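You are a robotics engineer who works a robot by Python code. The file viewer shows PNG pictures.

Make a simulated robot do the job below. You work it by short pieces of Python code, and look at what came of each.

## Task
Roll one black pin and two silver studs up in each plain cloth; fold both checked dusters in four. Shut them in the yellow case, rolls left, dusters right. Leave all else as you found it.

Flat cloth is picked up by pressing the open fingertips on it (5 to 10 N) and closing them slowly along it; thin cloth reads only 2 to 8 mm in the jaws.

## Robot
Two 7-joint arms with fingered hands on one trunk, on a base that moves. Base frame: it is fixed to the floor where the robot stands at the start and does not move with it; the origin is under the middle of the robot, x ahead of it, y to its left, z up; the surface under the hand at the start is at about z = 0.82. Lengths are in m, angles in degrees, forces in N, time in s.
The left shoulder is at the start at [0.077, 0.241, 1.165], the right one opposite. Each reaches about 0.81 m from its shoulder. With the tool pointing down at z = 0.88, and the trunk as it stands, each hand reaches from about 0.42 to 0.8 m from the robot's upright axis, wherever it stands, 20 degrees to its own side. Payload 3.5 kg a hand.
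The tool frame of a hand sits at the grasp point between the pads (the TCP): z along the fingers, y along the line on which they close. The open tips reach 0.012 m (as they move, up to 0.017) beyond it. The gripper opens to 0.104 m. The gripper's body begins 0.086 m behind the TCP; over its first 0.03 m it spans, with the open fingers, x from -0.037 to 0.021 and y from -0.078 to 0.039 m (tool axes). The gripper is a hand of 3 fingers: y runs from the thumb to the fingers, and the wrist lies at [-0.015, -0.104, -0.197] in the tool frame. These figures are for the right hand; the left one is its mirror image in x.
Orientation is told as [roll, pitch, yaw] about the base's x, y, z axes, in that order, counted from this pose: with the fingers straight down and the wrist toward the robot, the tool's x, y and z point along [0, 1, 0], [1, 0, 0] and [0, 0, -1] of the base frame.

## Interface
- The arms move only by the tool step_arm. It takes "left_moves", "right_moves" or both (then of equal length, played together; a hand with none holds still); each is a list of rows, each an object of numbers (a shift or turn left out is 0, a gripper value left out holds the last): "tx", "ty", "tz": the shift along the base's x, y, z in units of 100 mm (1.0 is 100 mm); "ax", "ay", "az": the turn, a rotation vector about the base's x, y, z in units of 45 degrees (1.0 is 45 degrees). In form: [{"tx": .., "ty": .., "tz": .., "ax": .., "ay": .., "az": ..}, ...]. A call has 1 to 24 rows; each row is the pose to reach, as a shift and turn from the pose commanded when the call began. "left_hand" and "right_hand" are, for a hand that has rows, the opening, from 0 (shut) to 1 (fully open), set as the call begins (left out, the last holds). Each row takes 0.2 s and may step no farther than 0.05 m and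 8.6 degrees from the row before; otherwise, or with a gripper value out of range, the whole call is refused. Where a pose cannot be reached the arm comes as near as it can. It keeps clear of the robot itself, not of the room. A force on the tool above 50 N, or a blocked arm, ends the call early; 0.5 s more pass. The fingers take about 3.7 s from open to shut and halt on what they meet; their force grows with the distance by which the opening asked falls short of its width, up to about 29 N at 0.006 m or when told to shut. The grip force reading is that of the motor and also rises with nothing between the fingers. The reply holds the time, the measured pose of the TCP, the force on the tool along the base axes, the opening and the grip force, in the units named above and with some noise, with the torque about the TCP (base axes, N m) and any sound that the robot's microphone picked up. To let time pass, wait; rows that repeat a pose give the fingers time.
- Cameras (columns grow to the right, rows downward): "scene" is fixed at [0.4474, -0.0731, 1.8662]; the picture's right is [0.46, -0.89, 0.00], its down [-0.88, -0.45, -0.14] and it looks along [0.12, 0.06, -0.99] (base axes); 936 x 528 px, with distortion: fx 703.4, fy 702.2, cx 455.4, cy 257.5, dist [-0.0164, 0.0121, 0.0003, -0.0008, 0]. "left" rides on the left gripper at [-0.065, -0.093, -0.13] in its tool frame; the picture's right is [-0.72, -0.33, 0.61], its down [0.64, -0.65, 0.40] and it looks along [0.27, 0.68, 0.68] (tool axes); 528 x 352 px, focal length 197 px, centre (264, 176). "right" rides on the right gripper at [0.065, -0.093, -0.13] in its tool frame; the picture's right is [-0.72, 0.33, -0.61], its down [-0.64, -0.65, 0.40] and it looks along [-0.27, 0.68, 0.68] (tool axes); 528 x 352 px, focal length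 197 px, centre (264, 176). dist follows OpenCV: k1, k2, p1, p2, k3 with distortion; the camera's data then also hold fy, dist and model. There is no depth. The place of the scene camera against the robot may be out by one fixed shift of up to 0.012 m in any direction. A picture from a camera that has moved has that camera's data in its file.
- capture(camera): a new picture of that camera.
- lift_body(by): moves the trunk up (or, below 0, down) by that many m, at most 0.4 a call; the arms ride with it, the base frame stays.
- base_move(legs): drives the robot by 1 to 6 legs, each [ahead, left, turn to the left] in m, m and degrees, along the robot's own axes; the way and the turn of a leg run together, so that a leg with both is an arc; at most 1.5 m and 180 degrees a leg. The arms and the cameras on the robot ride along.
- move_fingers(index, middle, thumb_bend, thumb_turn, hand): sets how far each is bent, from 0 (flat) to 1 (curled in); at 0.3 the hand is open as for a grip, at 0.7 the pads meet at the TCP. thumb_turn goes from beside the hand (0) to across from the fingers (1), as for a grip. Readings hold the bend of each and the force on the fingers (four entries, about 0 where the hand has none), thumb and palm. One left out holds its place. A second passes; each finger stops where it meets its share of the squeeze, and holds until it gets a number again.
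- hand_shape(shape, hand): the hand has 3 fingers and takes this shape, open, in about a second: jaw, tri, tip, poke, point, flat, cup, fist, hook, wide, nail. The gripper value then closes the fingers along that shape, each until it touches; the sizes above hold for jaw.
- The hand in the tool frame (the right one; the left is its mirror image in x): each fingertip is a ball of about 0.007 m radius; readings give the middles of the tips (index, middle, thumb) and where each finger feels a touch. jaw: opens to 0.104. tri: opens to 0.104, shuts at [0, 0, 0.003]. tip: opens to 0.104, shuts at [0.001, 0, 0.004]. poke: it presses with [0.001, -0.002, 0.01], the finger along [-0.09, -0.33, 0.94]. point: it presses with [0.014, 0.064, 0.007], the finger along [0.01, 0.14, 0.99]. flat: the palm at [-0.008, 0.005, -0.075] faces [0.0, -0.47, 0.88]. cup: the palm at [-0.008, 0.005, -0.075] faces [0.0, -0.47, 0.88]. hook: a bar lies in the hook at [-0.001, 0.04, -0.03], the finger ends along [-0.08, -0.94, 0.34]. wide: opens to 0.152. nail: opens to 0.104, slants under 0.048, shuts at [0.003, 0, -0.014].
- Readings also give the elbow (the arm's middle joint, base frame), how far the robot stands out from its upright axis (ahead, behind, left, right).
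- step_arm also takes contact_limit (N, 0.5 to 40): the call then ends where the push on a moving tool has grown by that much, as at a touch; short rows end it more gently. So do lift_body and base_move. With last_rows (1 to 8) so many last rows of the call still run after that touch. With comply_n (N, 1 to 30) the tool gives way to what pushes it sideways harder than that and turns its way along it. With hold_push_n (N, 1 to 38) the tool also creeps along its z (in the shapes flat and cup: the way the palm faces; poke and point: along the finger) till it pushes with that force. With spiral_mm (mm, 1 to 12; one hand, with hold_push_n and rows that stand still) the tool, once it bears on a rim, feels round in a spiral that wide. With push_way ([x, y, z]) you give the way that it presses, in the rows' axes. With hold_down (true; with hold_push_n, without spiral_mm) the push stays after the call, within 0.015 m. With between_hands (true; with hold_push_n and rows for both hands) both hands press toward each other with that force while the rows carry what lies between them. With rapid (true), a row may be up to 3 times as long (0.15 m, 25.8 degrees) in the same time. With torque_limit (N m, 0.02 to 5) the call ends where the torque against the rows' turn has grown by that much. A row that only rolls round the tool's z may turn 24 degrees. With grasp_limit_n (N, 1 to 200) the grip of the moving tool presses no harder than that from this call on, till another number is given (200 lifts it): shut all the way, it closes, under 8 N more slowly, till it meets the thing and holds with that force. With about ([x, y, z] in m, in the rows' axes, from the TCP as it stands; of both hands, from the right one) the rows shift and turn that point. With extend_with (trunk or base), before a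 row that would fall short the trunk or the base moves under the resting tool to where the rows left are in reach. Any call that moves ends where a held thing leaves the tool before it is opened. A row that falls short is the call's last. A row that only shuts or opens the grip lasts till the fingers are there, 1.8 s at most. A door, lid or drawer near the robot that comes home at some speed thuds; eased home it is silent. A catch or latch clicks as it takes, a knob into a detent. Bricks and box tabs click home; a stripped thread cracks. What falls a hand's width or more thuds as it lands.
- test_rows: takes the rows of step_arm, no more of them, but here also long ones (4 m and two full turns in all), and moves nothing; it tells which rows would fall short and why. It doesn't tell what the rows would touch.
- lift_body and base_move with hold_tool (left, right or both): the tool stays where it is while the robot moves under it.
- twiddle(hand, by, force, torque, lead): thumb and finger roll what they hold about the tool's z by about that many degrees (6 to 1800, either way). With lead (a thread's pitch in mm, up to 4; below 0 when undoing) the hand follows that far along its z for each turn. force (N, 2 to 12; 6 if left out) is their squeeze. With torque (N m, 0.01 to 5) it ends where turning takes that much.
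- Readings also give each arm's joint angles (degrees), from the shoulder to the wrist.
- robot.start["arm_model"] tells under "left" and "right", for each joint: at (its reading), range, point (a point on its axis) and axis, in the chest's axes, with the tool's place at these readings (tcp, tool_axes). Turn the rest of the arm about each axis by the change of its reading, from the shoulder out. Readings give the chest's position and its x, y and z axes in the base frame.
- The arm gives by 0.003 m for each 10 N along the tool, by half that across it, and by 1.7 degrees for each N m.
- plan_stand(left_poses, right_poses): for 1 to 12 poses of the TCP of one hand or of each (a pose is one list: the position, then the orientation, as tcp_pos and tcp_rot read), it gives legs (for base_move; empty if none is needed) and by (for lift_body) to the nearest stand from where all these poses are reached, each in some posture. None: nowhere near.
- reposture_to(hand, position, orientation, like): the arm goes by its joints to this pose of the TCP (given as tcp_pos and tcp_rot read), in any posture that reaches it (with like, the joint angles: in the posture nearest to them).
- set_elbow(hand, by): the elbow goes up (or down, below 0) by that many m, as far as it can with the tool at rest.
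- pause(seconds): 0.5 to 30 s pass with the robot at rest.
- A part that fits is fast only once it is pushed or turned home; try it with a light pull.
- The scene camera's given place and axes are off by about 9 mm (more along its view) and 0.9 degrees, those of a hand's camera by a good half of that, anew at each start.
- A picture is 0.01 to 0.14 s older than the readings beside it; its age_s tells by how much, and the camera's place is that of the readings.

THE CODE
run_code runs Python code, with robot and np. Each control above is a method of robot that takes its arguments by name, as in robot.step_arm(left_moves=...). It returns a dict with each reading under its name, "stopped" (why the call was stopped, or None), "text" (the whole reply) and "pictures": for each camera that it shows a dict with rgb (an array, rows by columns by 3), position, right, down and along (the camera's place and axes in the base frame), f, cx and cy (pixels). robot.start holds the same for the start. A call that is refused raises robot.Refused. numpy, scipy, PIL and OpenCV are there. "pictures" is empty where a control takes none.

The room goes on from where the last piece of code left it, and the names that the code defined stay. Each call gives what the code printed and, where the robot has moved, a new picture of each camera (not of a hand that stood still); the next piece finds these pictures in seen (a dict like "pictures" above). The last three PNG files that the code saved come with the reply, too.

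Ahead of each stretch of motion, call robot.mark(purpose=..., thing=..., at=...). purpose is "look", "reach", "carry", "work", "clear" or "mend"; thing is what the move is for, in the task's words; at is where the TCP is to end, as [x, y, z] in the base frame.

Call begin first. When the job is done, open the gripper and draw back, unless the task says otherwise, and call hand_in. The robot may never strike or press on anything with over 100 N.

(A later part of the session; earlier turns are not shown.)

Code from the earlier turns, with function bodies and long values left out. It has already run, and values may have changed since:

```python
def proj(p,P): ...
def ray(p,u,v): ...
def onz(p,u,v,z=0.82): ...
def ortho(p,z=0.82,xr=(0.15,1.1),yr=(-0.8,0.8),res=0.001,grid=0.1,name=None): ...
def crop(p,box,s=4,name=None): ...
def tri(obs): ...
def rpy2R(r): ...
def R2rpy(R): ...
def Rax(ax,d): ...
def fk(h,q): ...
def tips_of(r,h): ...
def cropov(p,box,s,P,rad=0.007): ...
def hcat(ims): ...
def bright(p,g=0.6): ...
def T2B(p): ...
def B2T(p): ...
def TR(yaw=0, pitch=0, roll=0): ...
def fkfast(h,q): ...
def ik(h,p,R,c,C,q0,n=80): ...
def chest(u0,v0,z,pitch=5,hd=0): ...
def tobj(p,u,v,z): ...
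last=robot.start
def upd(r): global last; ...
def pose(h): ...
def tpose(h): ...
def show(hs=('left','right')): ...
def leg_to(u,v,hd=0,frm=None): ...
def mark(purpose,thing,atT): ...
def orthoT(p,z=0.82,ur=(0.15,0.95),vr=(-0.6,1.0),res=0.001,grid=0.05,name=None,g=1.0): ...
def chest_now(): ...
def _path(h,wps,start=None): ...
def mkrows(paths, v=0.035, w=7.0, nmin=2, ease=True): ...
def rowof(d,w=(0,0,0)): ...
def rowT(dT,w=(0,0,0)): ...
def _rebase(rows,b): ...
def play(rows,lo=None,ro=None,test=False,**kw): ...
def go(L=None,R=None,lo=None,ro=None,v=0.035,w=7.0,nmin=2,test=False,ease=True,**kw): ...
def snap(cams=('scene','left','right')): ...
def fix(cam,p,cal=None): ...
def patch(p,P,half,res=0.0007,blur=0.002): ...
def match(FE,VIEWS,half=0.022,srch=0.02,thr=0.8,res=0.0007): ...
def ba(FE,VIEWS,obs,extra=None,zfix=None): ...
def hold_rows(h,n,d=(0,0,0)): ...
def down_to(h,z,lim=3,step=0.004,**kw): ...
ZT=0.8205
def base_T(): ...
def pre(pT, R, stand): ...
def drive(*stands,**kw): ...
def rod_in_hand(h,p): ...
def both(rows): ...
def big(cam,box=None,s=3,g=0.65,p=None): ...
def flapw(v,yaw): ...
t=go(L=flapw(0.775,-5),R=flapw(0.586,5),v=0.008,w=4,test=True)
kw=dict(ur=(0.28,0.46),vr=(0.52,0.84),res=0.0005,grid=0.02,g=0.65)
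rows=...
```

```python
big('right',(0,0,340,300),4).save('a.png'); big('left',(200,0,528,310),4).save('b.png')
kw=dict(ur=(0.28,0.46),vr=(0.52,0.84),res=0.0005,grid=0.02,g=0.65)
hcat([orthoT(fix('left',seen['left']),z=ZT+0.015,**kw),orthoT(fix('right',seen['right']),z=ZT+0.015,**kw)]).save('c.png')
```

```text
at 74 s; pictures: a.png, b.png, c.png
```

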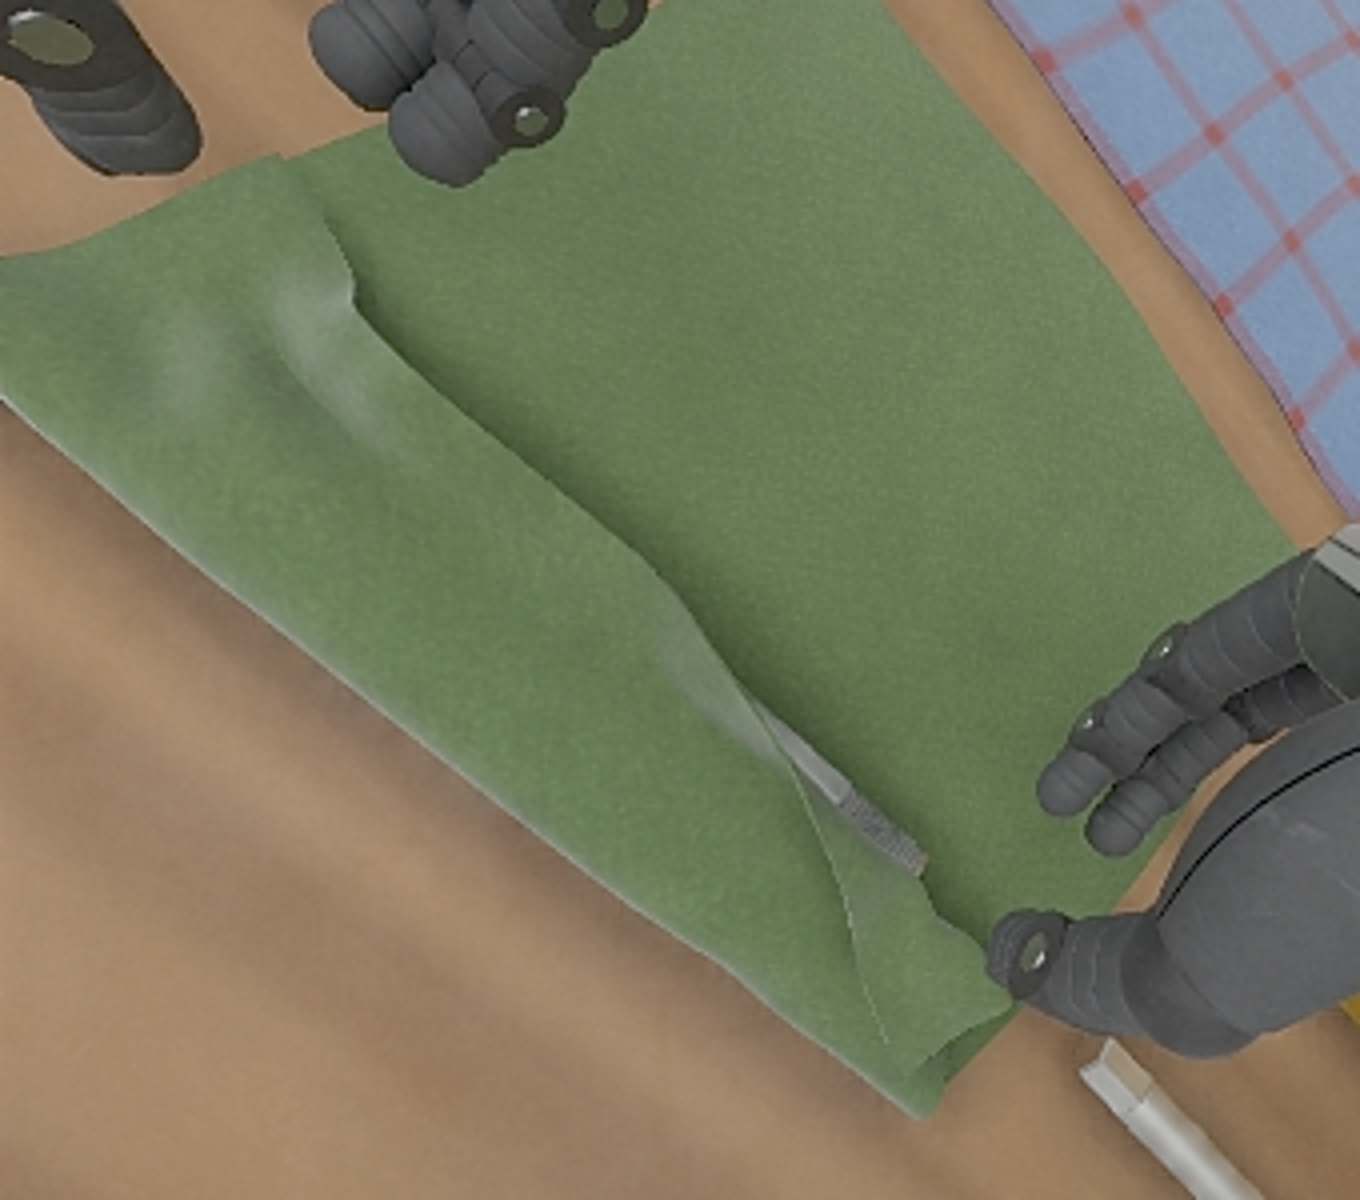

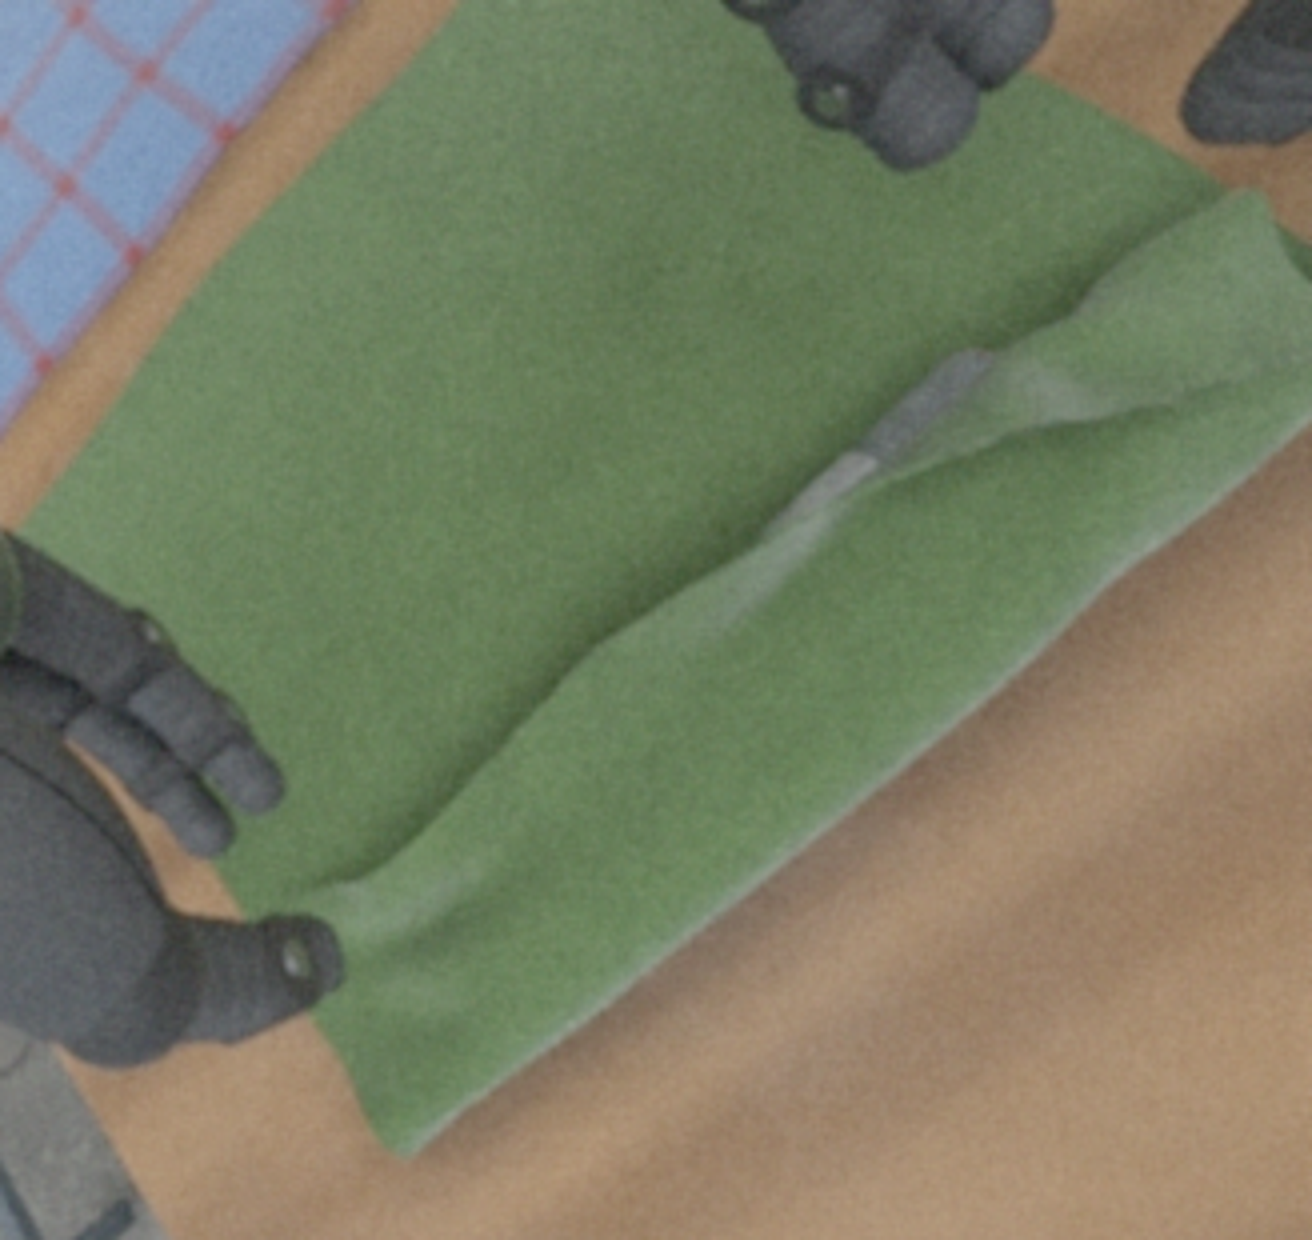

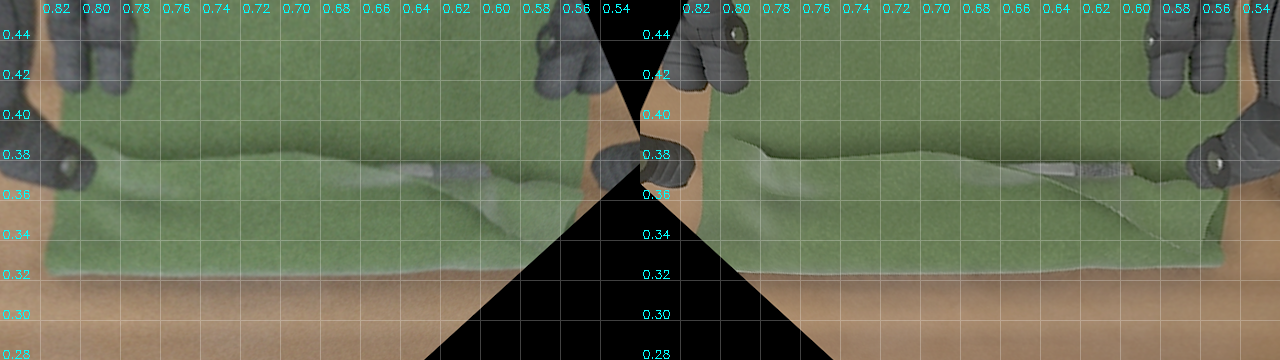

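```python
mark('reach','green cloth: flat hand onto the wrapped rods',(0.29,0.62,0.87))
r=upd(robot.hand_shape(shape='flat',hand='right')); print(r['right_fingertips'],r['right_bend']); show(['right'])
nF=np.array([0,-0.47,0.88]); nF/=np.linalg.norm(nF); dF=np.array([0,nF[2],-nF[1]])
for t_ in r['right_fingertips']: print(np.dot(t_,dF),np.dot(t_,nF))
```

```text
[[0.0121, 0.0936, -0.0223], [-0.0108, 0.1042, -0.0175], [0.0458, 0.0541, -0.0469]] [0.03, 0.02, 0.34, 0.07]
right T [0.3894 0.5858 0.8907] ypr [ 4.9 25.2  0.1] F [-0.1  0.3 -0.1] open 0.096 grip 0.1 q [ 86  21 -80  79  68 -85  52]
t 75.1 base [-0.1581  0.675 ] -0.1 stopped None
0.07205653228592004 -0.06376602665156551
0.0836678510222715 -0.06452581425534265
0.02562529035694279 -0.06685629734080684
at 75 s; pictures: scene, right
```

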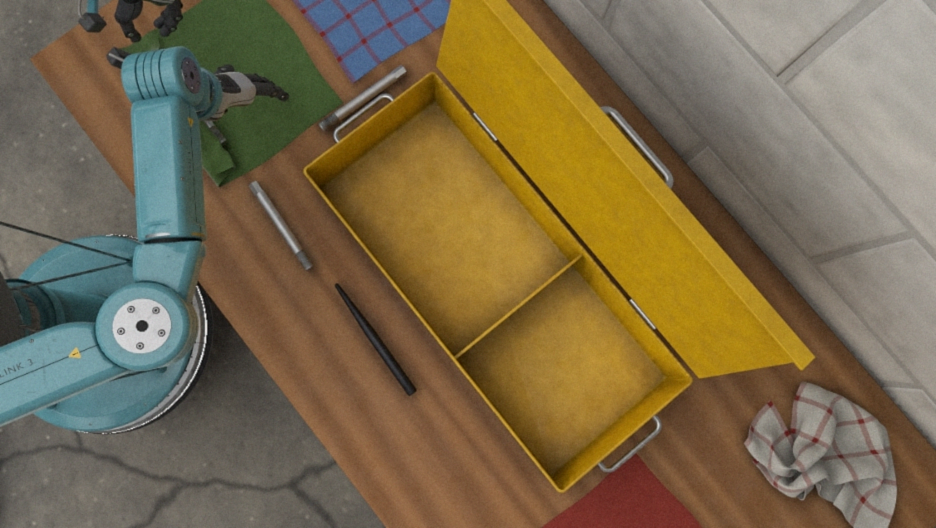

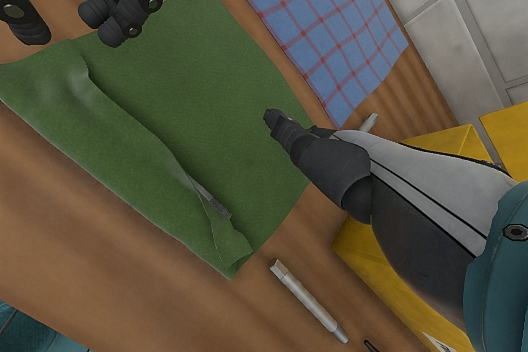

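```python
def at_point(pT,R,ptool): return (np.array(pT)-B2T(R@np.array(ptool)),R)
IDXF=np.array([0.0121,0.0936,-0.0223])
RD=TR(12,-24)
def drv(u,v,z): return at_point((u,v,z),RD,IDXF)
RG=TR(-20,12)
GTIP=np.array([0.0025,0.042,0.004])
def gd(u,v,z): return at_point((u,v,z),RG,GTIP)
Rw=[at_point((0.42,0.63,0.875),TR(8,0),IDXF),drv(0.380,0.655,0.868),drv(0.378,0.655,0.853)]
Lw=[gd(0.41,0.76,0.885),gd(0.40,0.735,0.875),gd(0.399,0.727,0.87)]
print(Rw[-1][0],Lw[-1][0])
t=go(L=Lw,R=Rw,test=True)
c,C=chest_now()
for p_,R_ in [drv(0.378,0.655,0.845),drv(0.45,0.655,0.845),drv(0.62,0.665,0.845)]:
    q,err,mg,P=ik('right',T2B(p_),R_,c,C,last['right_joint angles']); print(q.round(),err,mg,B2T(P[3]),B2T(P[5]),'cam',p_+B2T(R_@np.array([0.065,-0.093,-0.13])))
```

```text
[0.3057 0.6273 0.7946] [0.3603 0.7384 0.8826]
10 rows: every row is in reach
left fingertips at the last pose, as now bent (base frame): [[0.636, 0.514, 0.874], [0.648, 0.526, 0.874], [0.611, 0.546, 0.884]]
right fingertips at the last pose, as now bent (base frame): [[0.61, 0.448, 0.853], [0.616, 0.423, 0.853], [0.571, 0.49, 0.859]]
[ 56.  31. -96. 116. -17. -76.  90.] 1.9035413408217588e-05 27.68770382126833 [0.116  0.3023 0.9786] [0.1371 0.5761 0.9242] cam [0.1574 0.6622 0.8675]
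[ 60.  29. -90. 104. -11. -65.  87.] 9.55396985879315e-06 40.25596324110886 [0.1328 0.3147 0.9889] [0.2091 0.5761 0.9242] cam [0.2294 0.6622 0.8675]
[ 67.  10. -81.  55.   2. -34.  74.] 5.978624505065893e-06 32.55724400757683 [0.1776 0.4123 1.0109] [0.3791 0.586  0.9242] cam [0.3994 0.6722 0.8675]
at 75 s; pictures: scene
```

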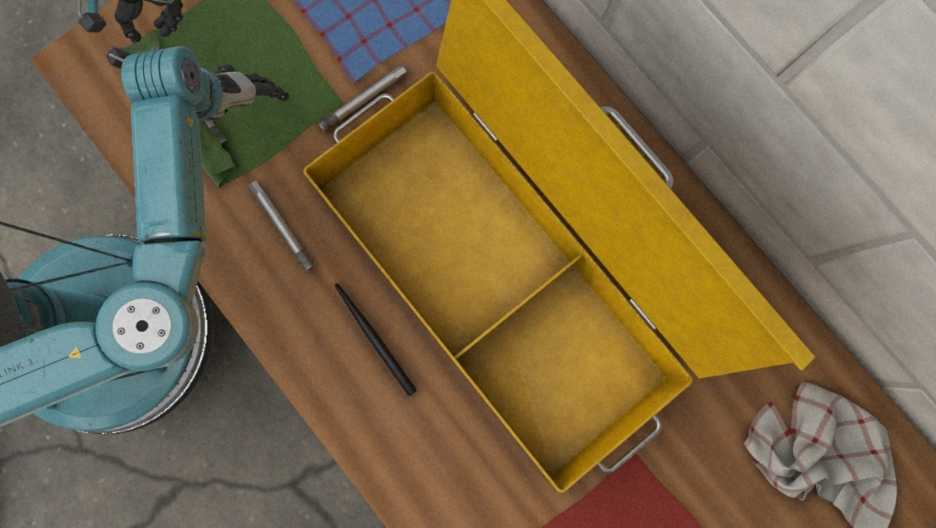

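```python
mark('reach','green cloth: flat hand onto the wrapped rods',Rw[-1][0])
go(L=Lw,R=Rw,lo=0.07,v=0.03); show()
p,_=tpose('right'); down_to('right',p[2]-0.014,lim=3.5,step=0.002); show(['right'])
print(B2T(tips_of(last,'right')),B2T(tips_of(last,'left')))
S=snap(('left',)); big('left',(150,0,528,330),3,p=S['left']).save('a.png')
```

```text
left T [0.3604 0.7387 0.8828] ypr [-19.9  12.4   0.1] F [0.5 1.1 0.7] open 0.069 grip 0.0 q [ 78  26 -75  99  53 -82  50]
right T [0.3058 0.6277 0.7944] ypr [ 12.  -24.   -0.4] F [ 0.5 -0.7  0.3] open 0.096 grip 0.1 q [  65   30 -104  118  -14  -79   96]
t 77.6 base [-0.1581  0.675 ] -0.1 stopped None
right T [0.3061 0.6275 0.7808] ypr [ 12.  -24.   -0.4] F [ 0.7 -0.1  1.3] open 0.096 grip 0.1 q [  64   30 -105  116  -15  -78   98]
t 79.5 base [-0.1581  0.675 ] -0.1 stopped None
[[0.38   0.6553 0.8423]
 [0.3951 0.6363 0.8419]
 [0.3288 0.6748 0.8473]] [[0.3957 0.7189 0.8701]
 [0.4016 0.7357 0.8696]
 [0.3201 0.7528 0.8887]]
at 80 s; pictures: scene, right, left, a.png
```

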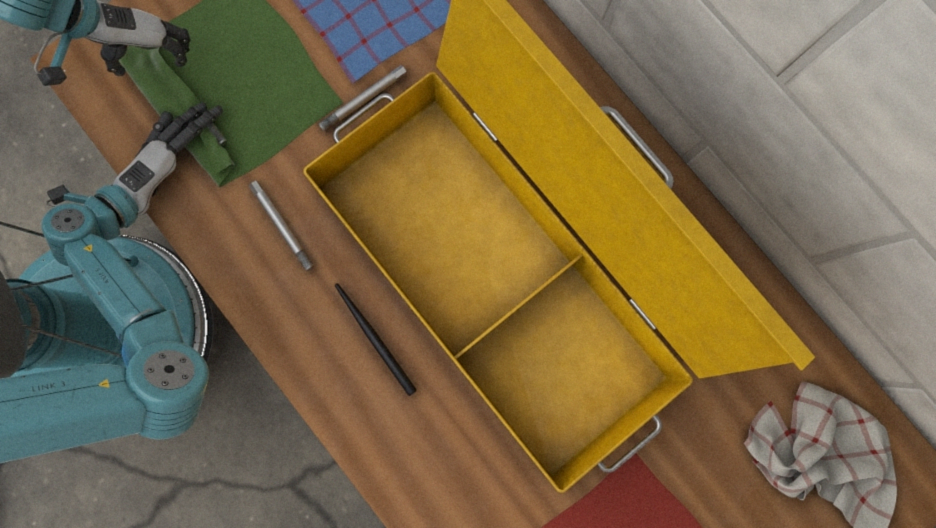

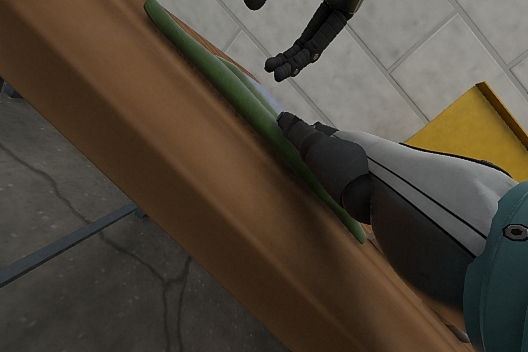

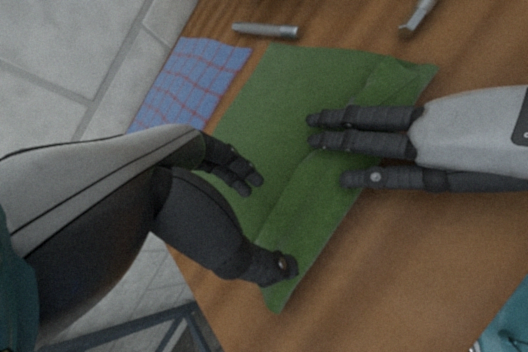

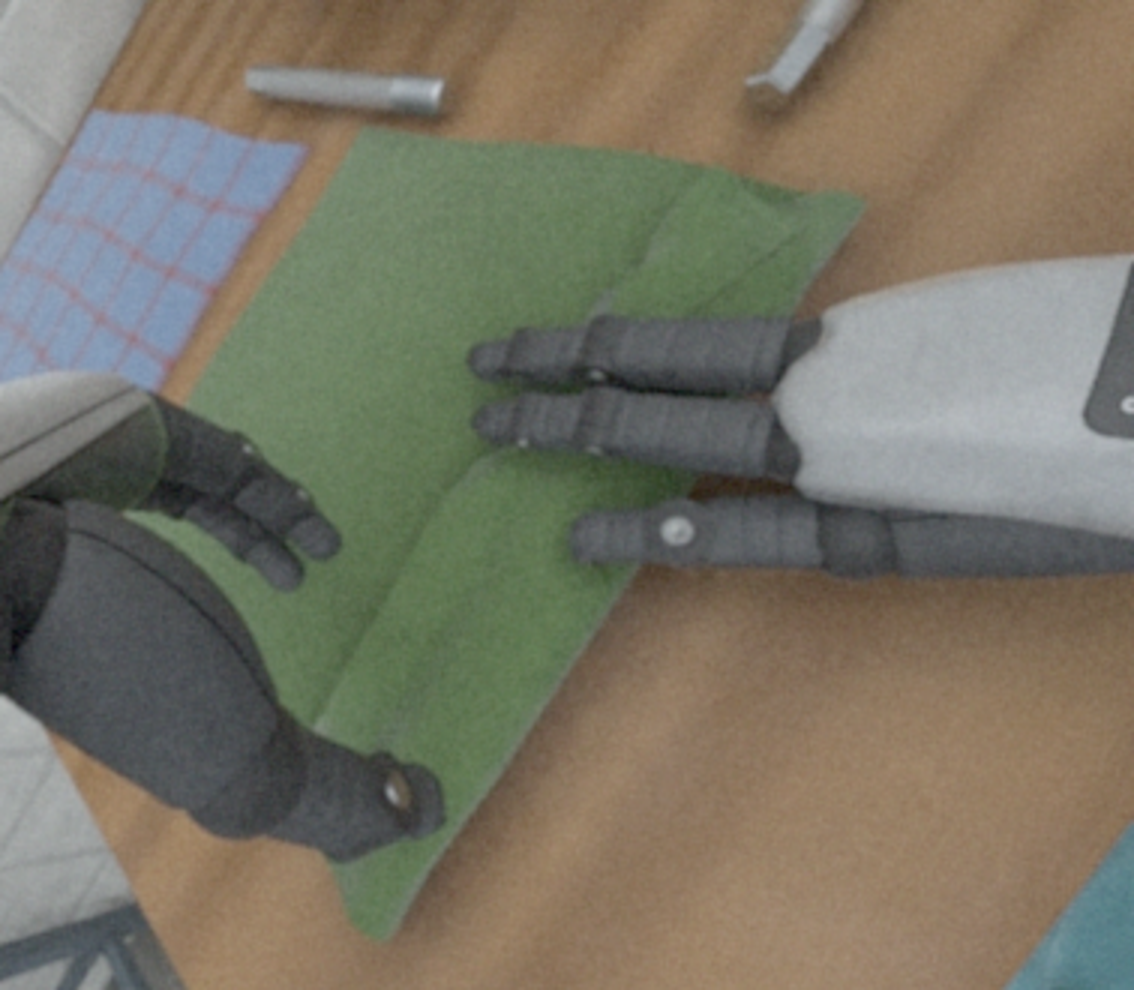

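```python
mark('work','green cloth: roll',tpose('right')[0]+[0.022,0,0])
rows=[rowT((0,0,0))]*4+[rowT((d,0,-d*0.08)) for d in (0.003,0.007,0.011,0.015,0.019,0.022)]
play({'right':rows},hold_push_n=3.5); show(['right']); print(B2T(tips_of(last,'right')),last['right_fingertips'])
S=snap(('left',)); big('left',(150,0,528,330),3,p=S['left']).save('a.png')
orthoT(fix('left',S['left']),z=ZT+0.015,ur=(0.28,0.46),vr=(0.52,0.84),res=0.0004,grid=0.02,g=0.65).save('b.png')
```

```text
right T [0.3267 0.6274 0.7775] ypr [ 12.  -24.2  -0.2] F [-1.1 -0.2  2.8] open 0.096 grip 0.0 q [  65   29 -104  112  -14  -74   98]
t 81.9 base [-0.1581  0.675 ] -0.1 stopped None
[[0.3996 0.6555 0.8385]
 [0.4154 0.6361 0.8389]
 [0.3497 0.674  0.8449]] [[0.0122, 0.0954, -0.0241], [-0.01, 0.106, -0.0196], [0.0406, 0.057, -0.0484]]
at 82 s; pictures: scene, right, a.png, b.png
```

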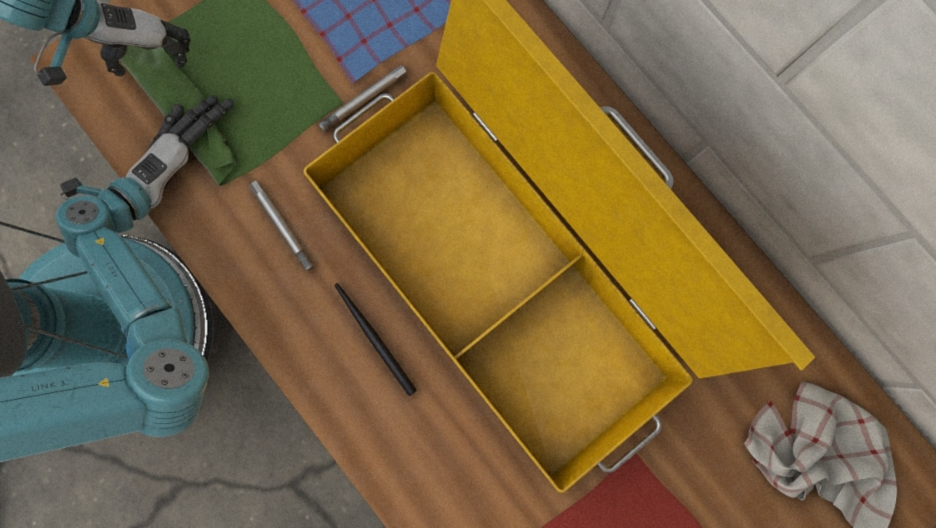

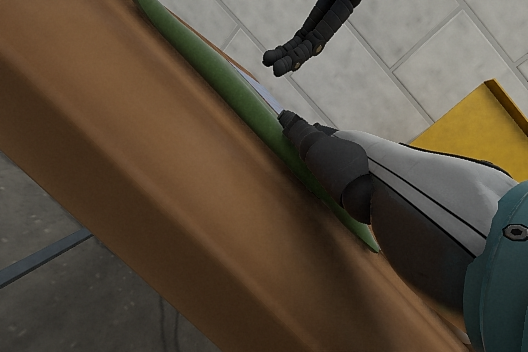

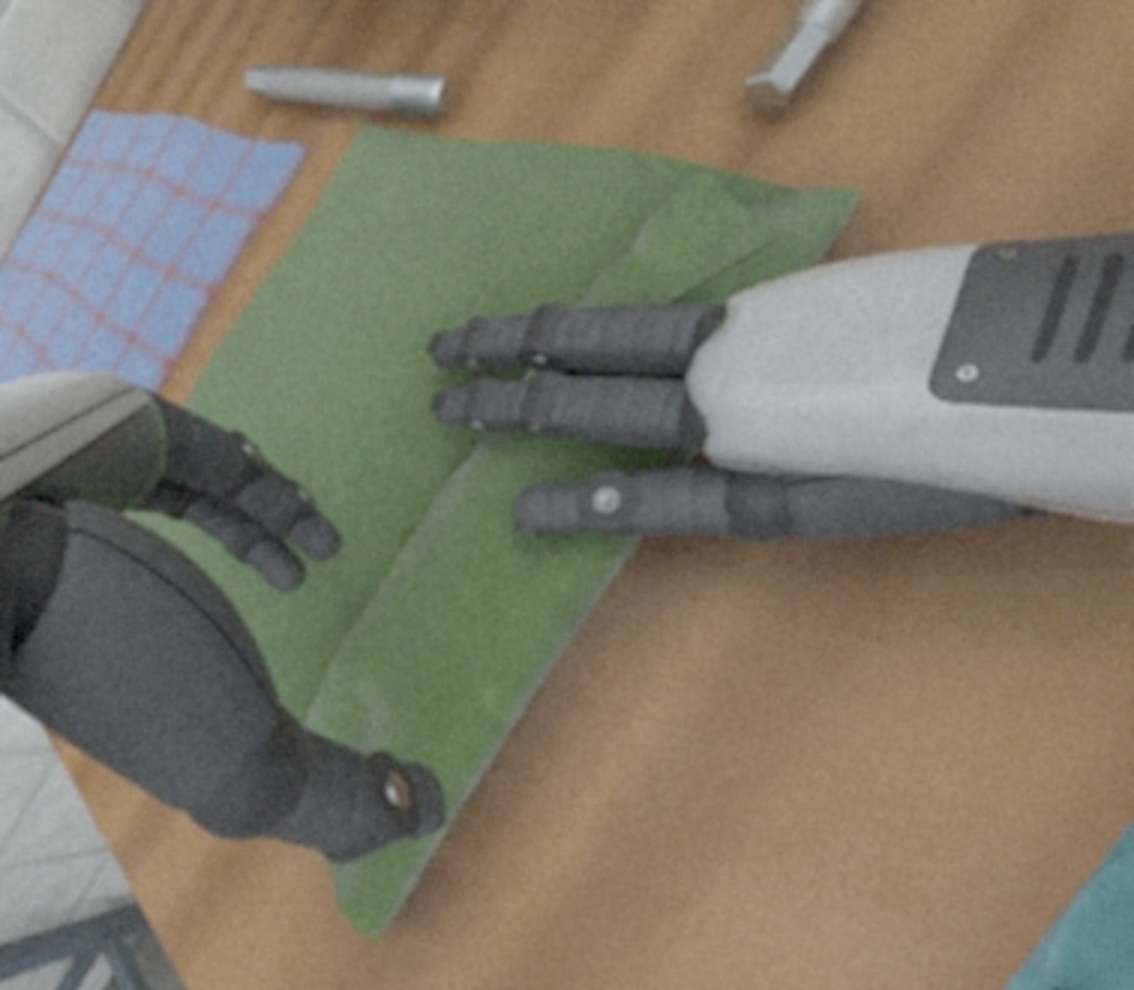

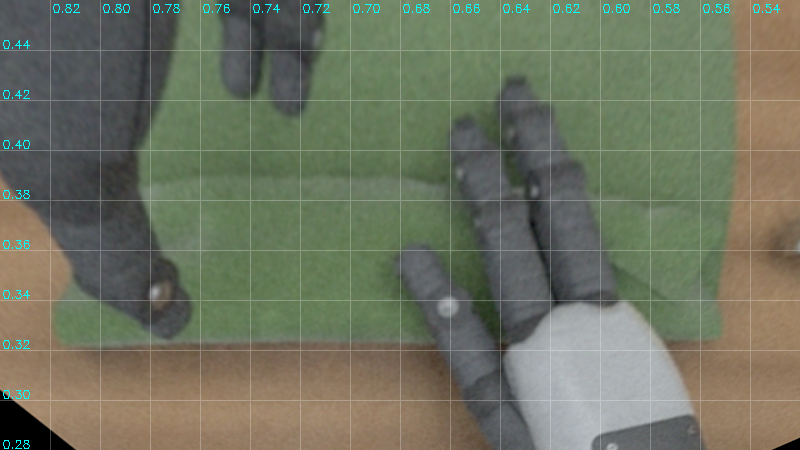

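```python
print(last['text'].split('right_tcp_pos')[1][:700])
big('right',(120,0,420,300),4).save('a.png')
big('scene',(90,20,290,220),5).save('b.png')
```

```text
: [0.5513, 0.4432, 0.7775]
right_tcp_rot: [-0.2, -24.2, -11.7]
right_contact_force: [-1.1, 0.3, 2.8]
right_wrist_torque: [0.06, -0.16, 0.09]
right_opening: 0.096
right_grip_force: 0.0
right_shape: flat
right_bend: [0.01, 0.0, 0.32, 0.0]
right_finger forces: [0.1, 0.0, 0.1, 0.0, 0.0, 0.0]
right_fingertips: [[0.0122, 0.0954, -0.0241], [-0.01, 0.106, -0.0196], [0.0406, 0.057, -0.0484]]
right_joint angles: [64.7, 29.3, -103.7, 111.8, -14.3, -74.1, 97.8]
right_elbow: [0.256, 0.227, 1.002]
right joints allow a turn about the tool's z of: [100.0, -200.0]
trunk travel left (down, up): [-0.262, 0.492]
robot x, y, heading: [0.1265, 0.6816, -23.8]
stands out: [0.6, 0.24, 0.41, 0.43]
chest position: [0.
at 82 s; pictures: a.png, b.png
```

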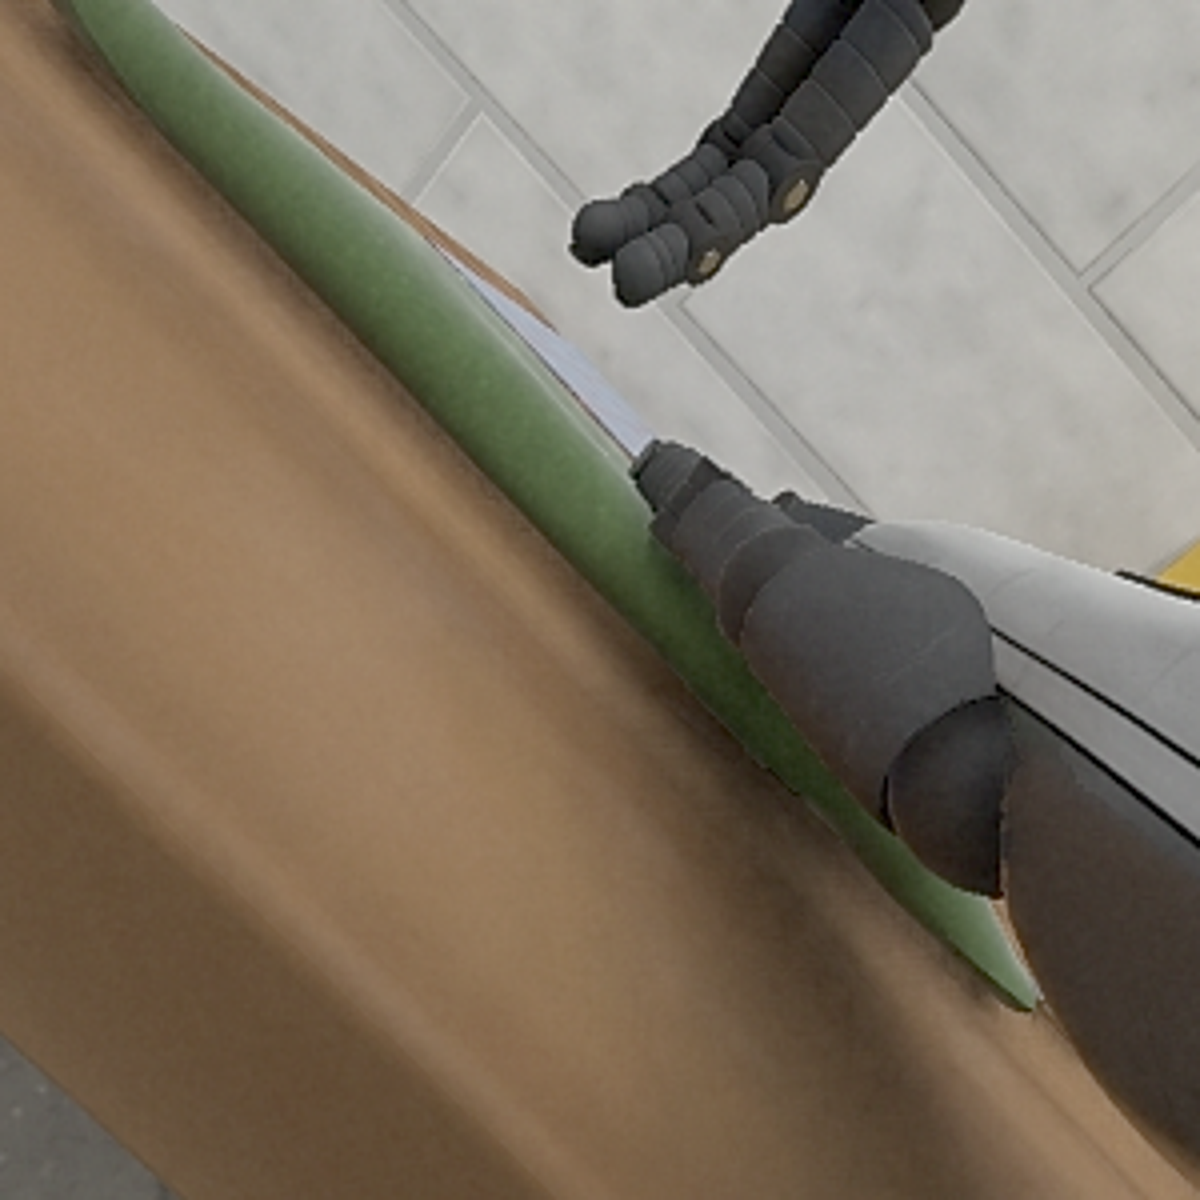

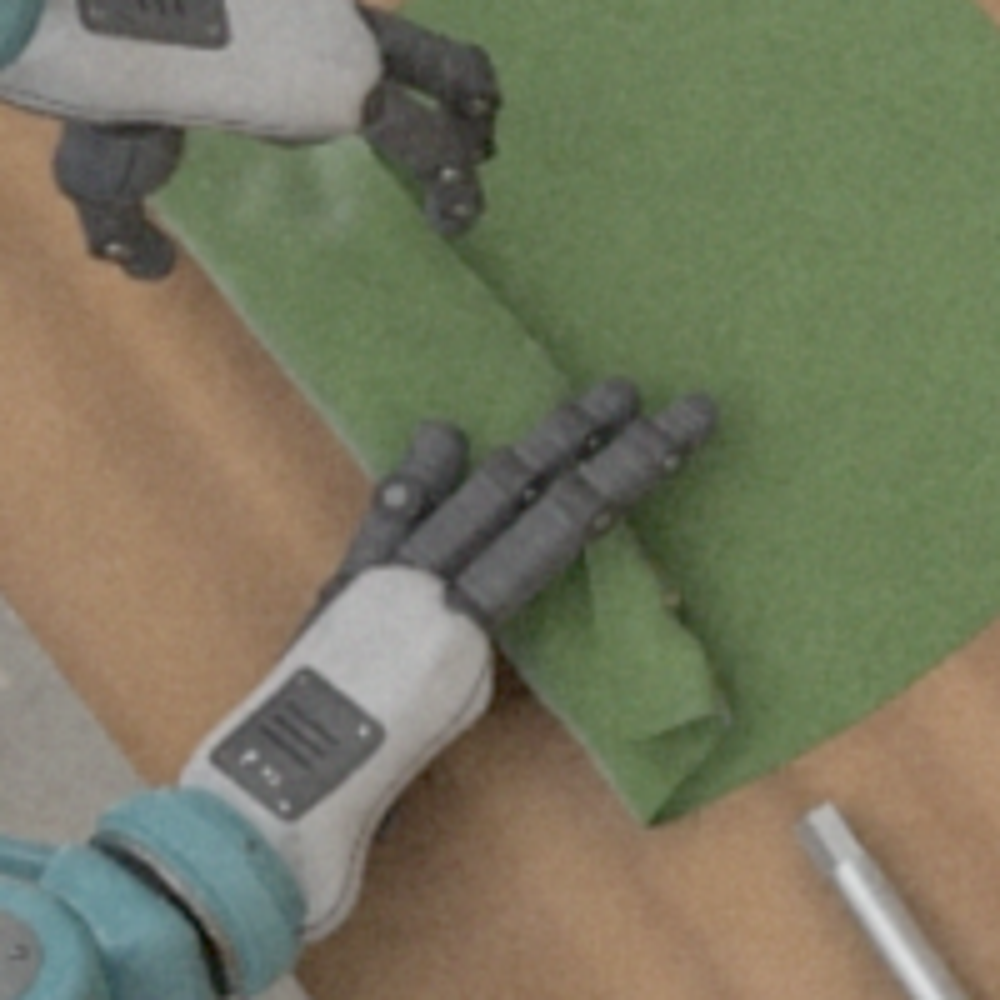

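```python
def look_left(ur=(0.28,0.50),z=ZT+0.015,vr=(0.52,0.84)):
    S=snap(('left',)); big('left',(150,0,528,330),3,p=S['left']).save('a.png')
    orthoT(fix('left',S['left']),z=z,ur=ur,vr=vr,res=0.0004,grid=0.02,g=0.65).save('b.png'); return S['left']
p,_=tpose('right'); ab=T2B(np.array([0.372,0.645,0.837])-p)
rows=[rowT((0,0,0),(0,a,0)) for a in (1,2,3,3,3)]+[rowT((d,0,-d*0.06),(0,3,0)) for d in (0.002,0.005,0.008,0.011,0.0135,0.015)]
play({'right':rows},hold_push_n=7,about=[float(x) for x in ab]); show(['right']); print(B2T(tips_of(last,'right')),last['right_bend'],B2T(last['right_wrist_torque']))
look_left();
```

```text
right T [0.3392 0.6283 0.7782] ypr [ 11.5 -21.9   1. ] F [-1.4 -0.5  7.7] open 0.096 grip 0.1 q [  66   29 -102  110  -10  -71   96]
t 84.6 base [-0.1581  0.675 ] -0.1 stopped None
[[0.4147 0.6557 0.8363]
 [0.4305 0.6363 0.8358]
 [0.3641 0.6735 0.8436]] [0.01, 0.0, 0.7, 0.0] [ 0.3421 -0.2321  0.09  ]
at 85 s; pictures: scene, right, a.png, b.png
```

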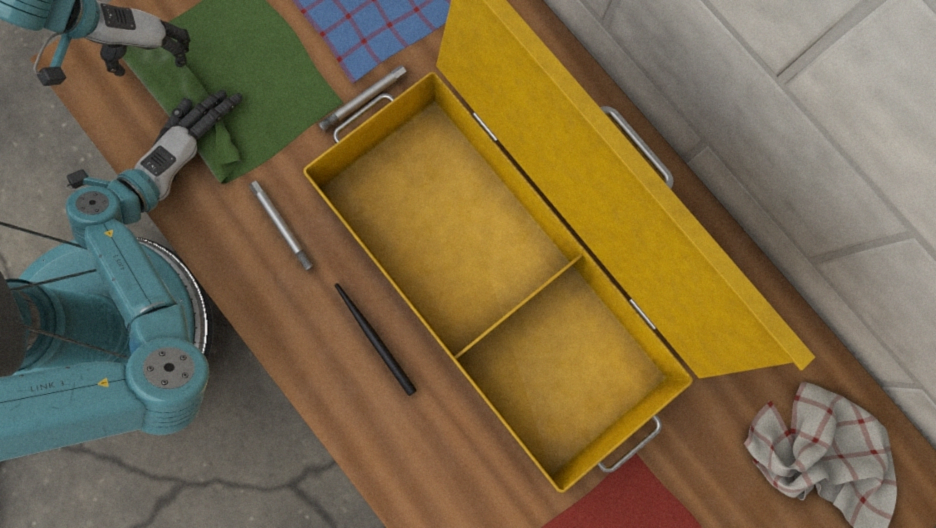

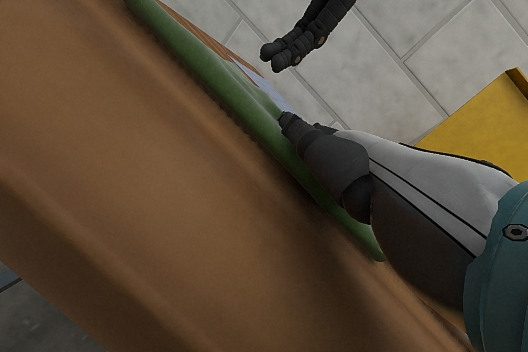

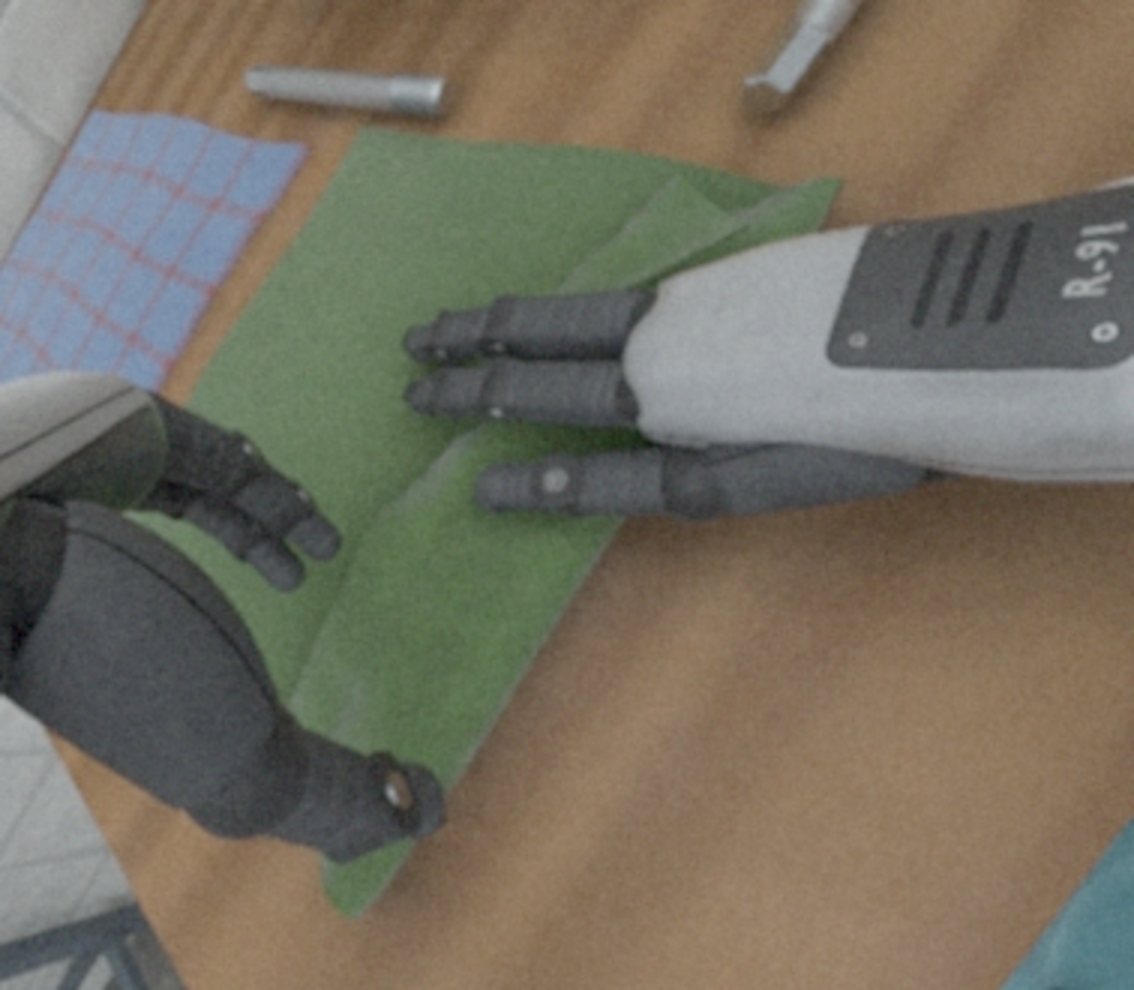

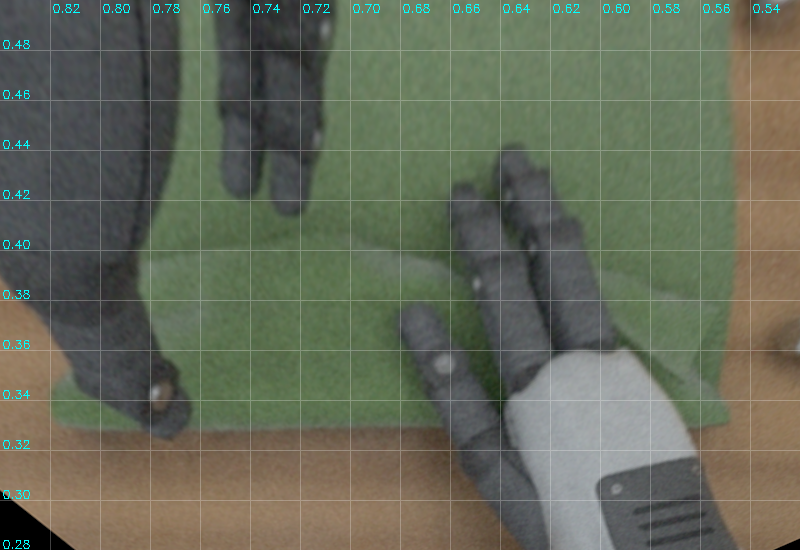

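```python
p,_=tpose('left'); tp=B2T(tips_of(last,'left'))[:2].mean(0)
mark('work','green cloth: tuck the edge',p+[0,0,-0.037])
go(L=[(p+[0.3985-tp[0],-0.004,0.845-tp[2]],RG)],v=0.015)
p,_=tpose('left'); tp=B2T(tips_of(last,'left'))[:2].mean(0)
down_to('left',p[2]-(tp[2]-0.8325),lim=3,step=0.003); show(); print(B2T(tips_of(last,'left')))
S=snap(('right',)); big('right',(120,0,420,300),4,p=S['right']).save('c.png')
look_left();
```

```text
left T [0.3599 0.7346 0.8452] ypr [-19.9  11.8   0. ] F [1.  0.2 0.7] open 0.069 grip 0.0 q [ 74  25 -77  97  49 -78  50]
right T [0.3391 0.6287 0.7782] ypr [ 11.6 -21.9   0.9] F [-0.8  0.4  7.9] open 0.096 grip 0.0 q [  66   29 -102  110  -10  -71   96]
t 87.4 base [-0.1582  0.6751] -0.1 stopped None
[[0.3954 0.7147 0.8329]
 [0.4012 0.7315 0.8325]
 [0.3196 0.7487 0.8508]]
at 87 s; pictures: scene, left, c.png, a.png, b.png
```

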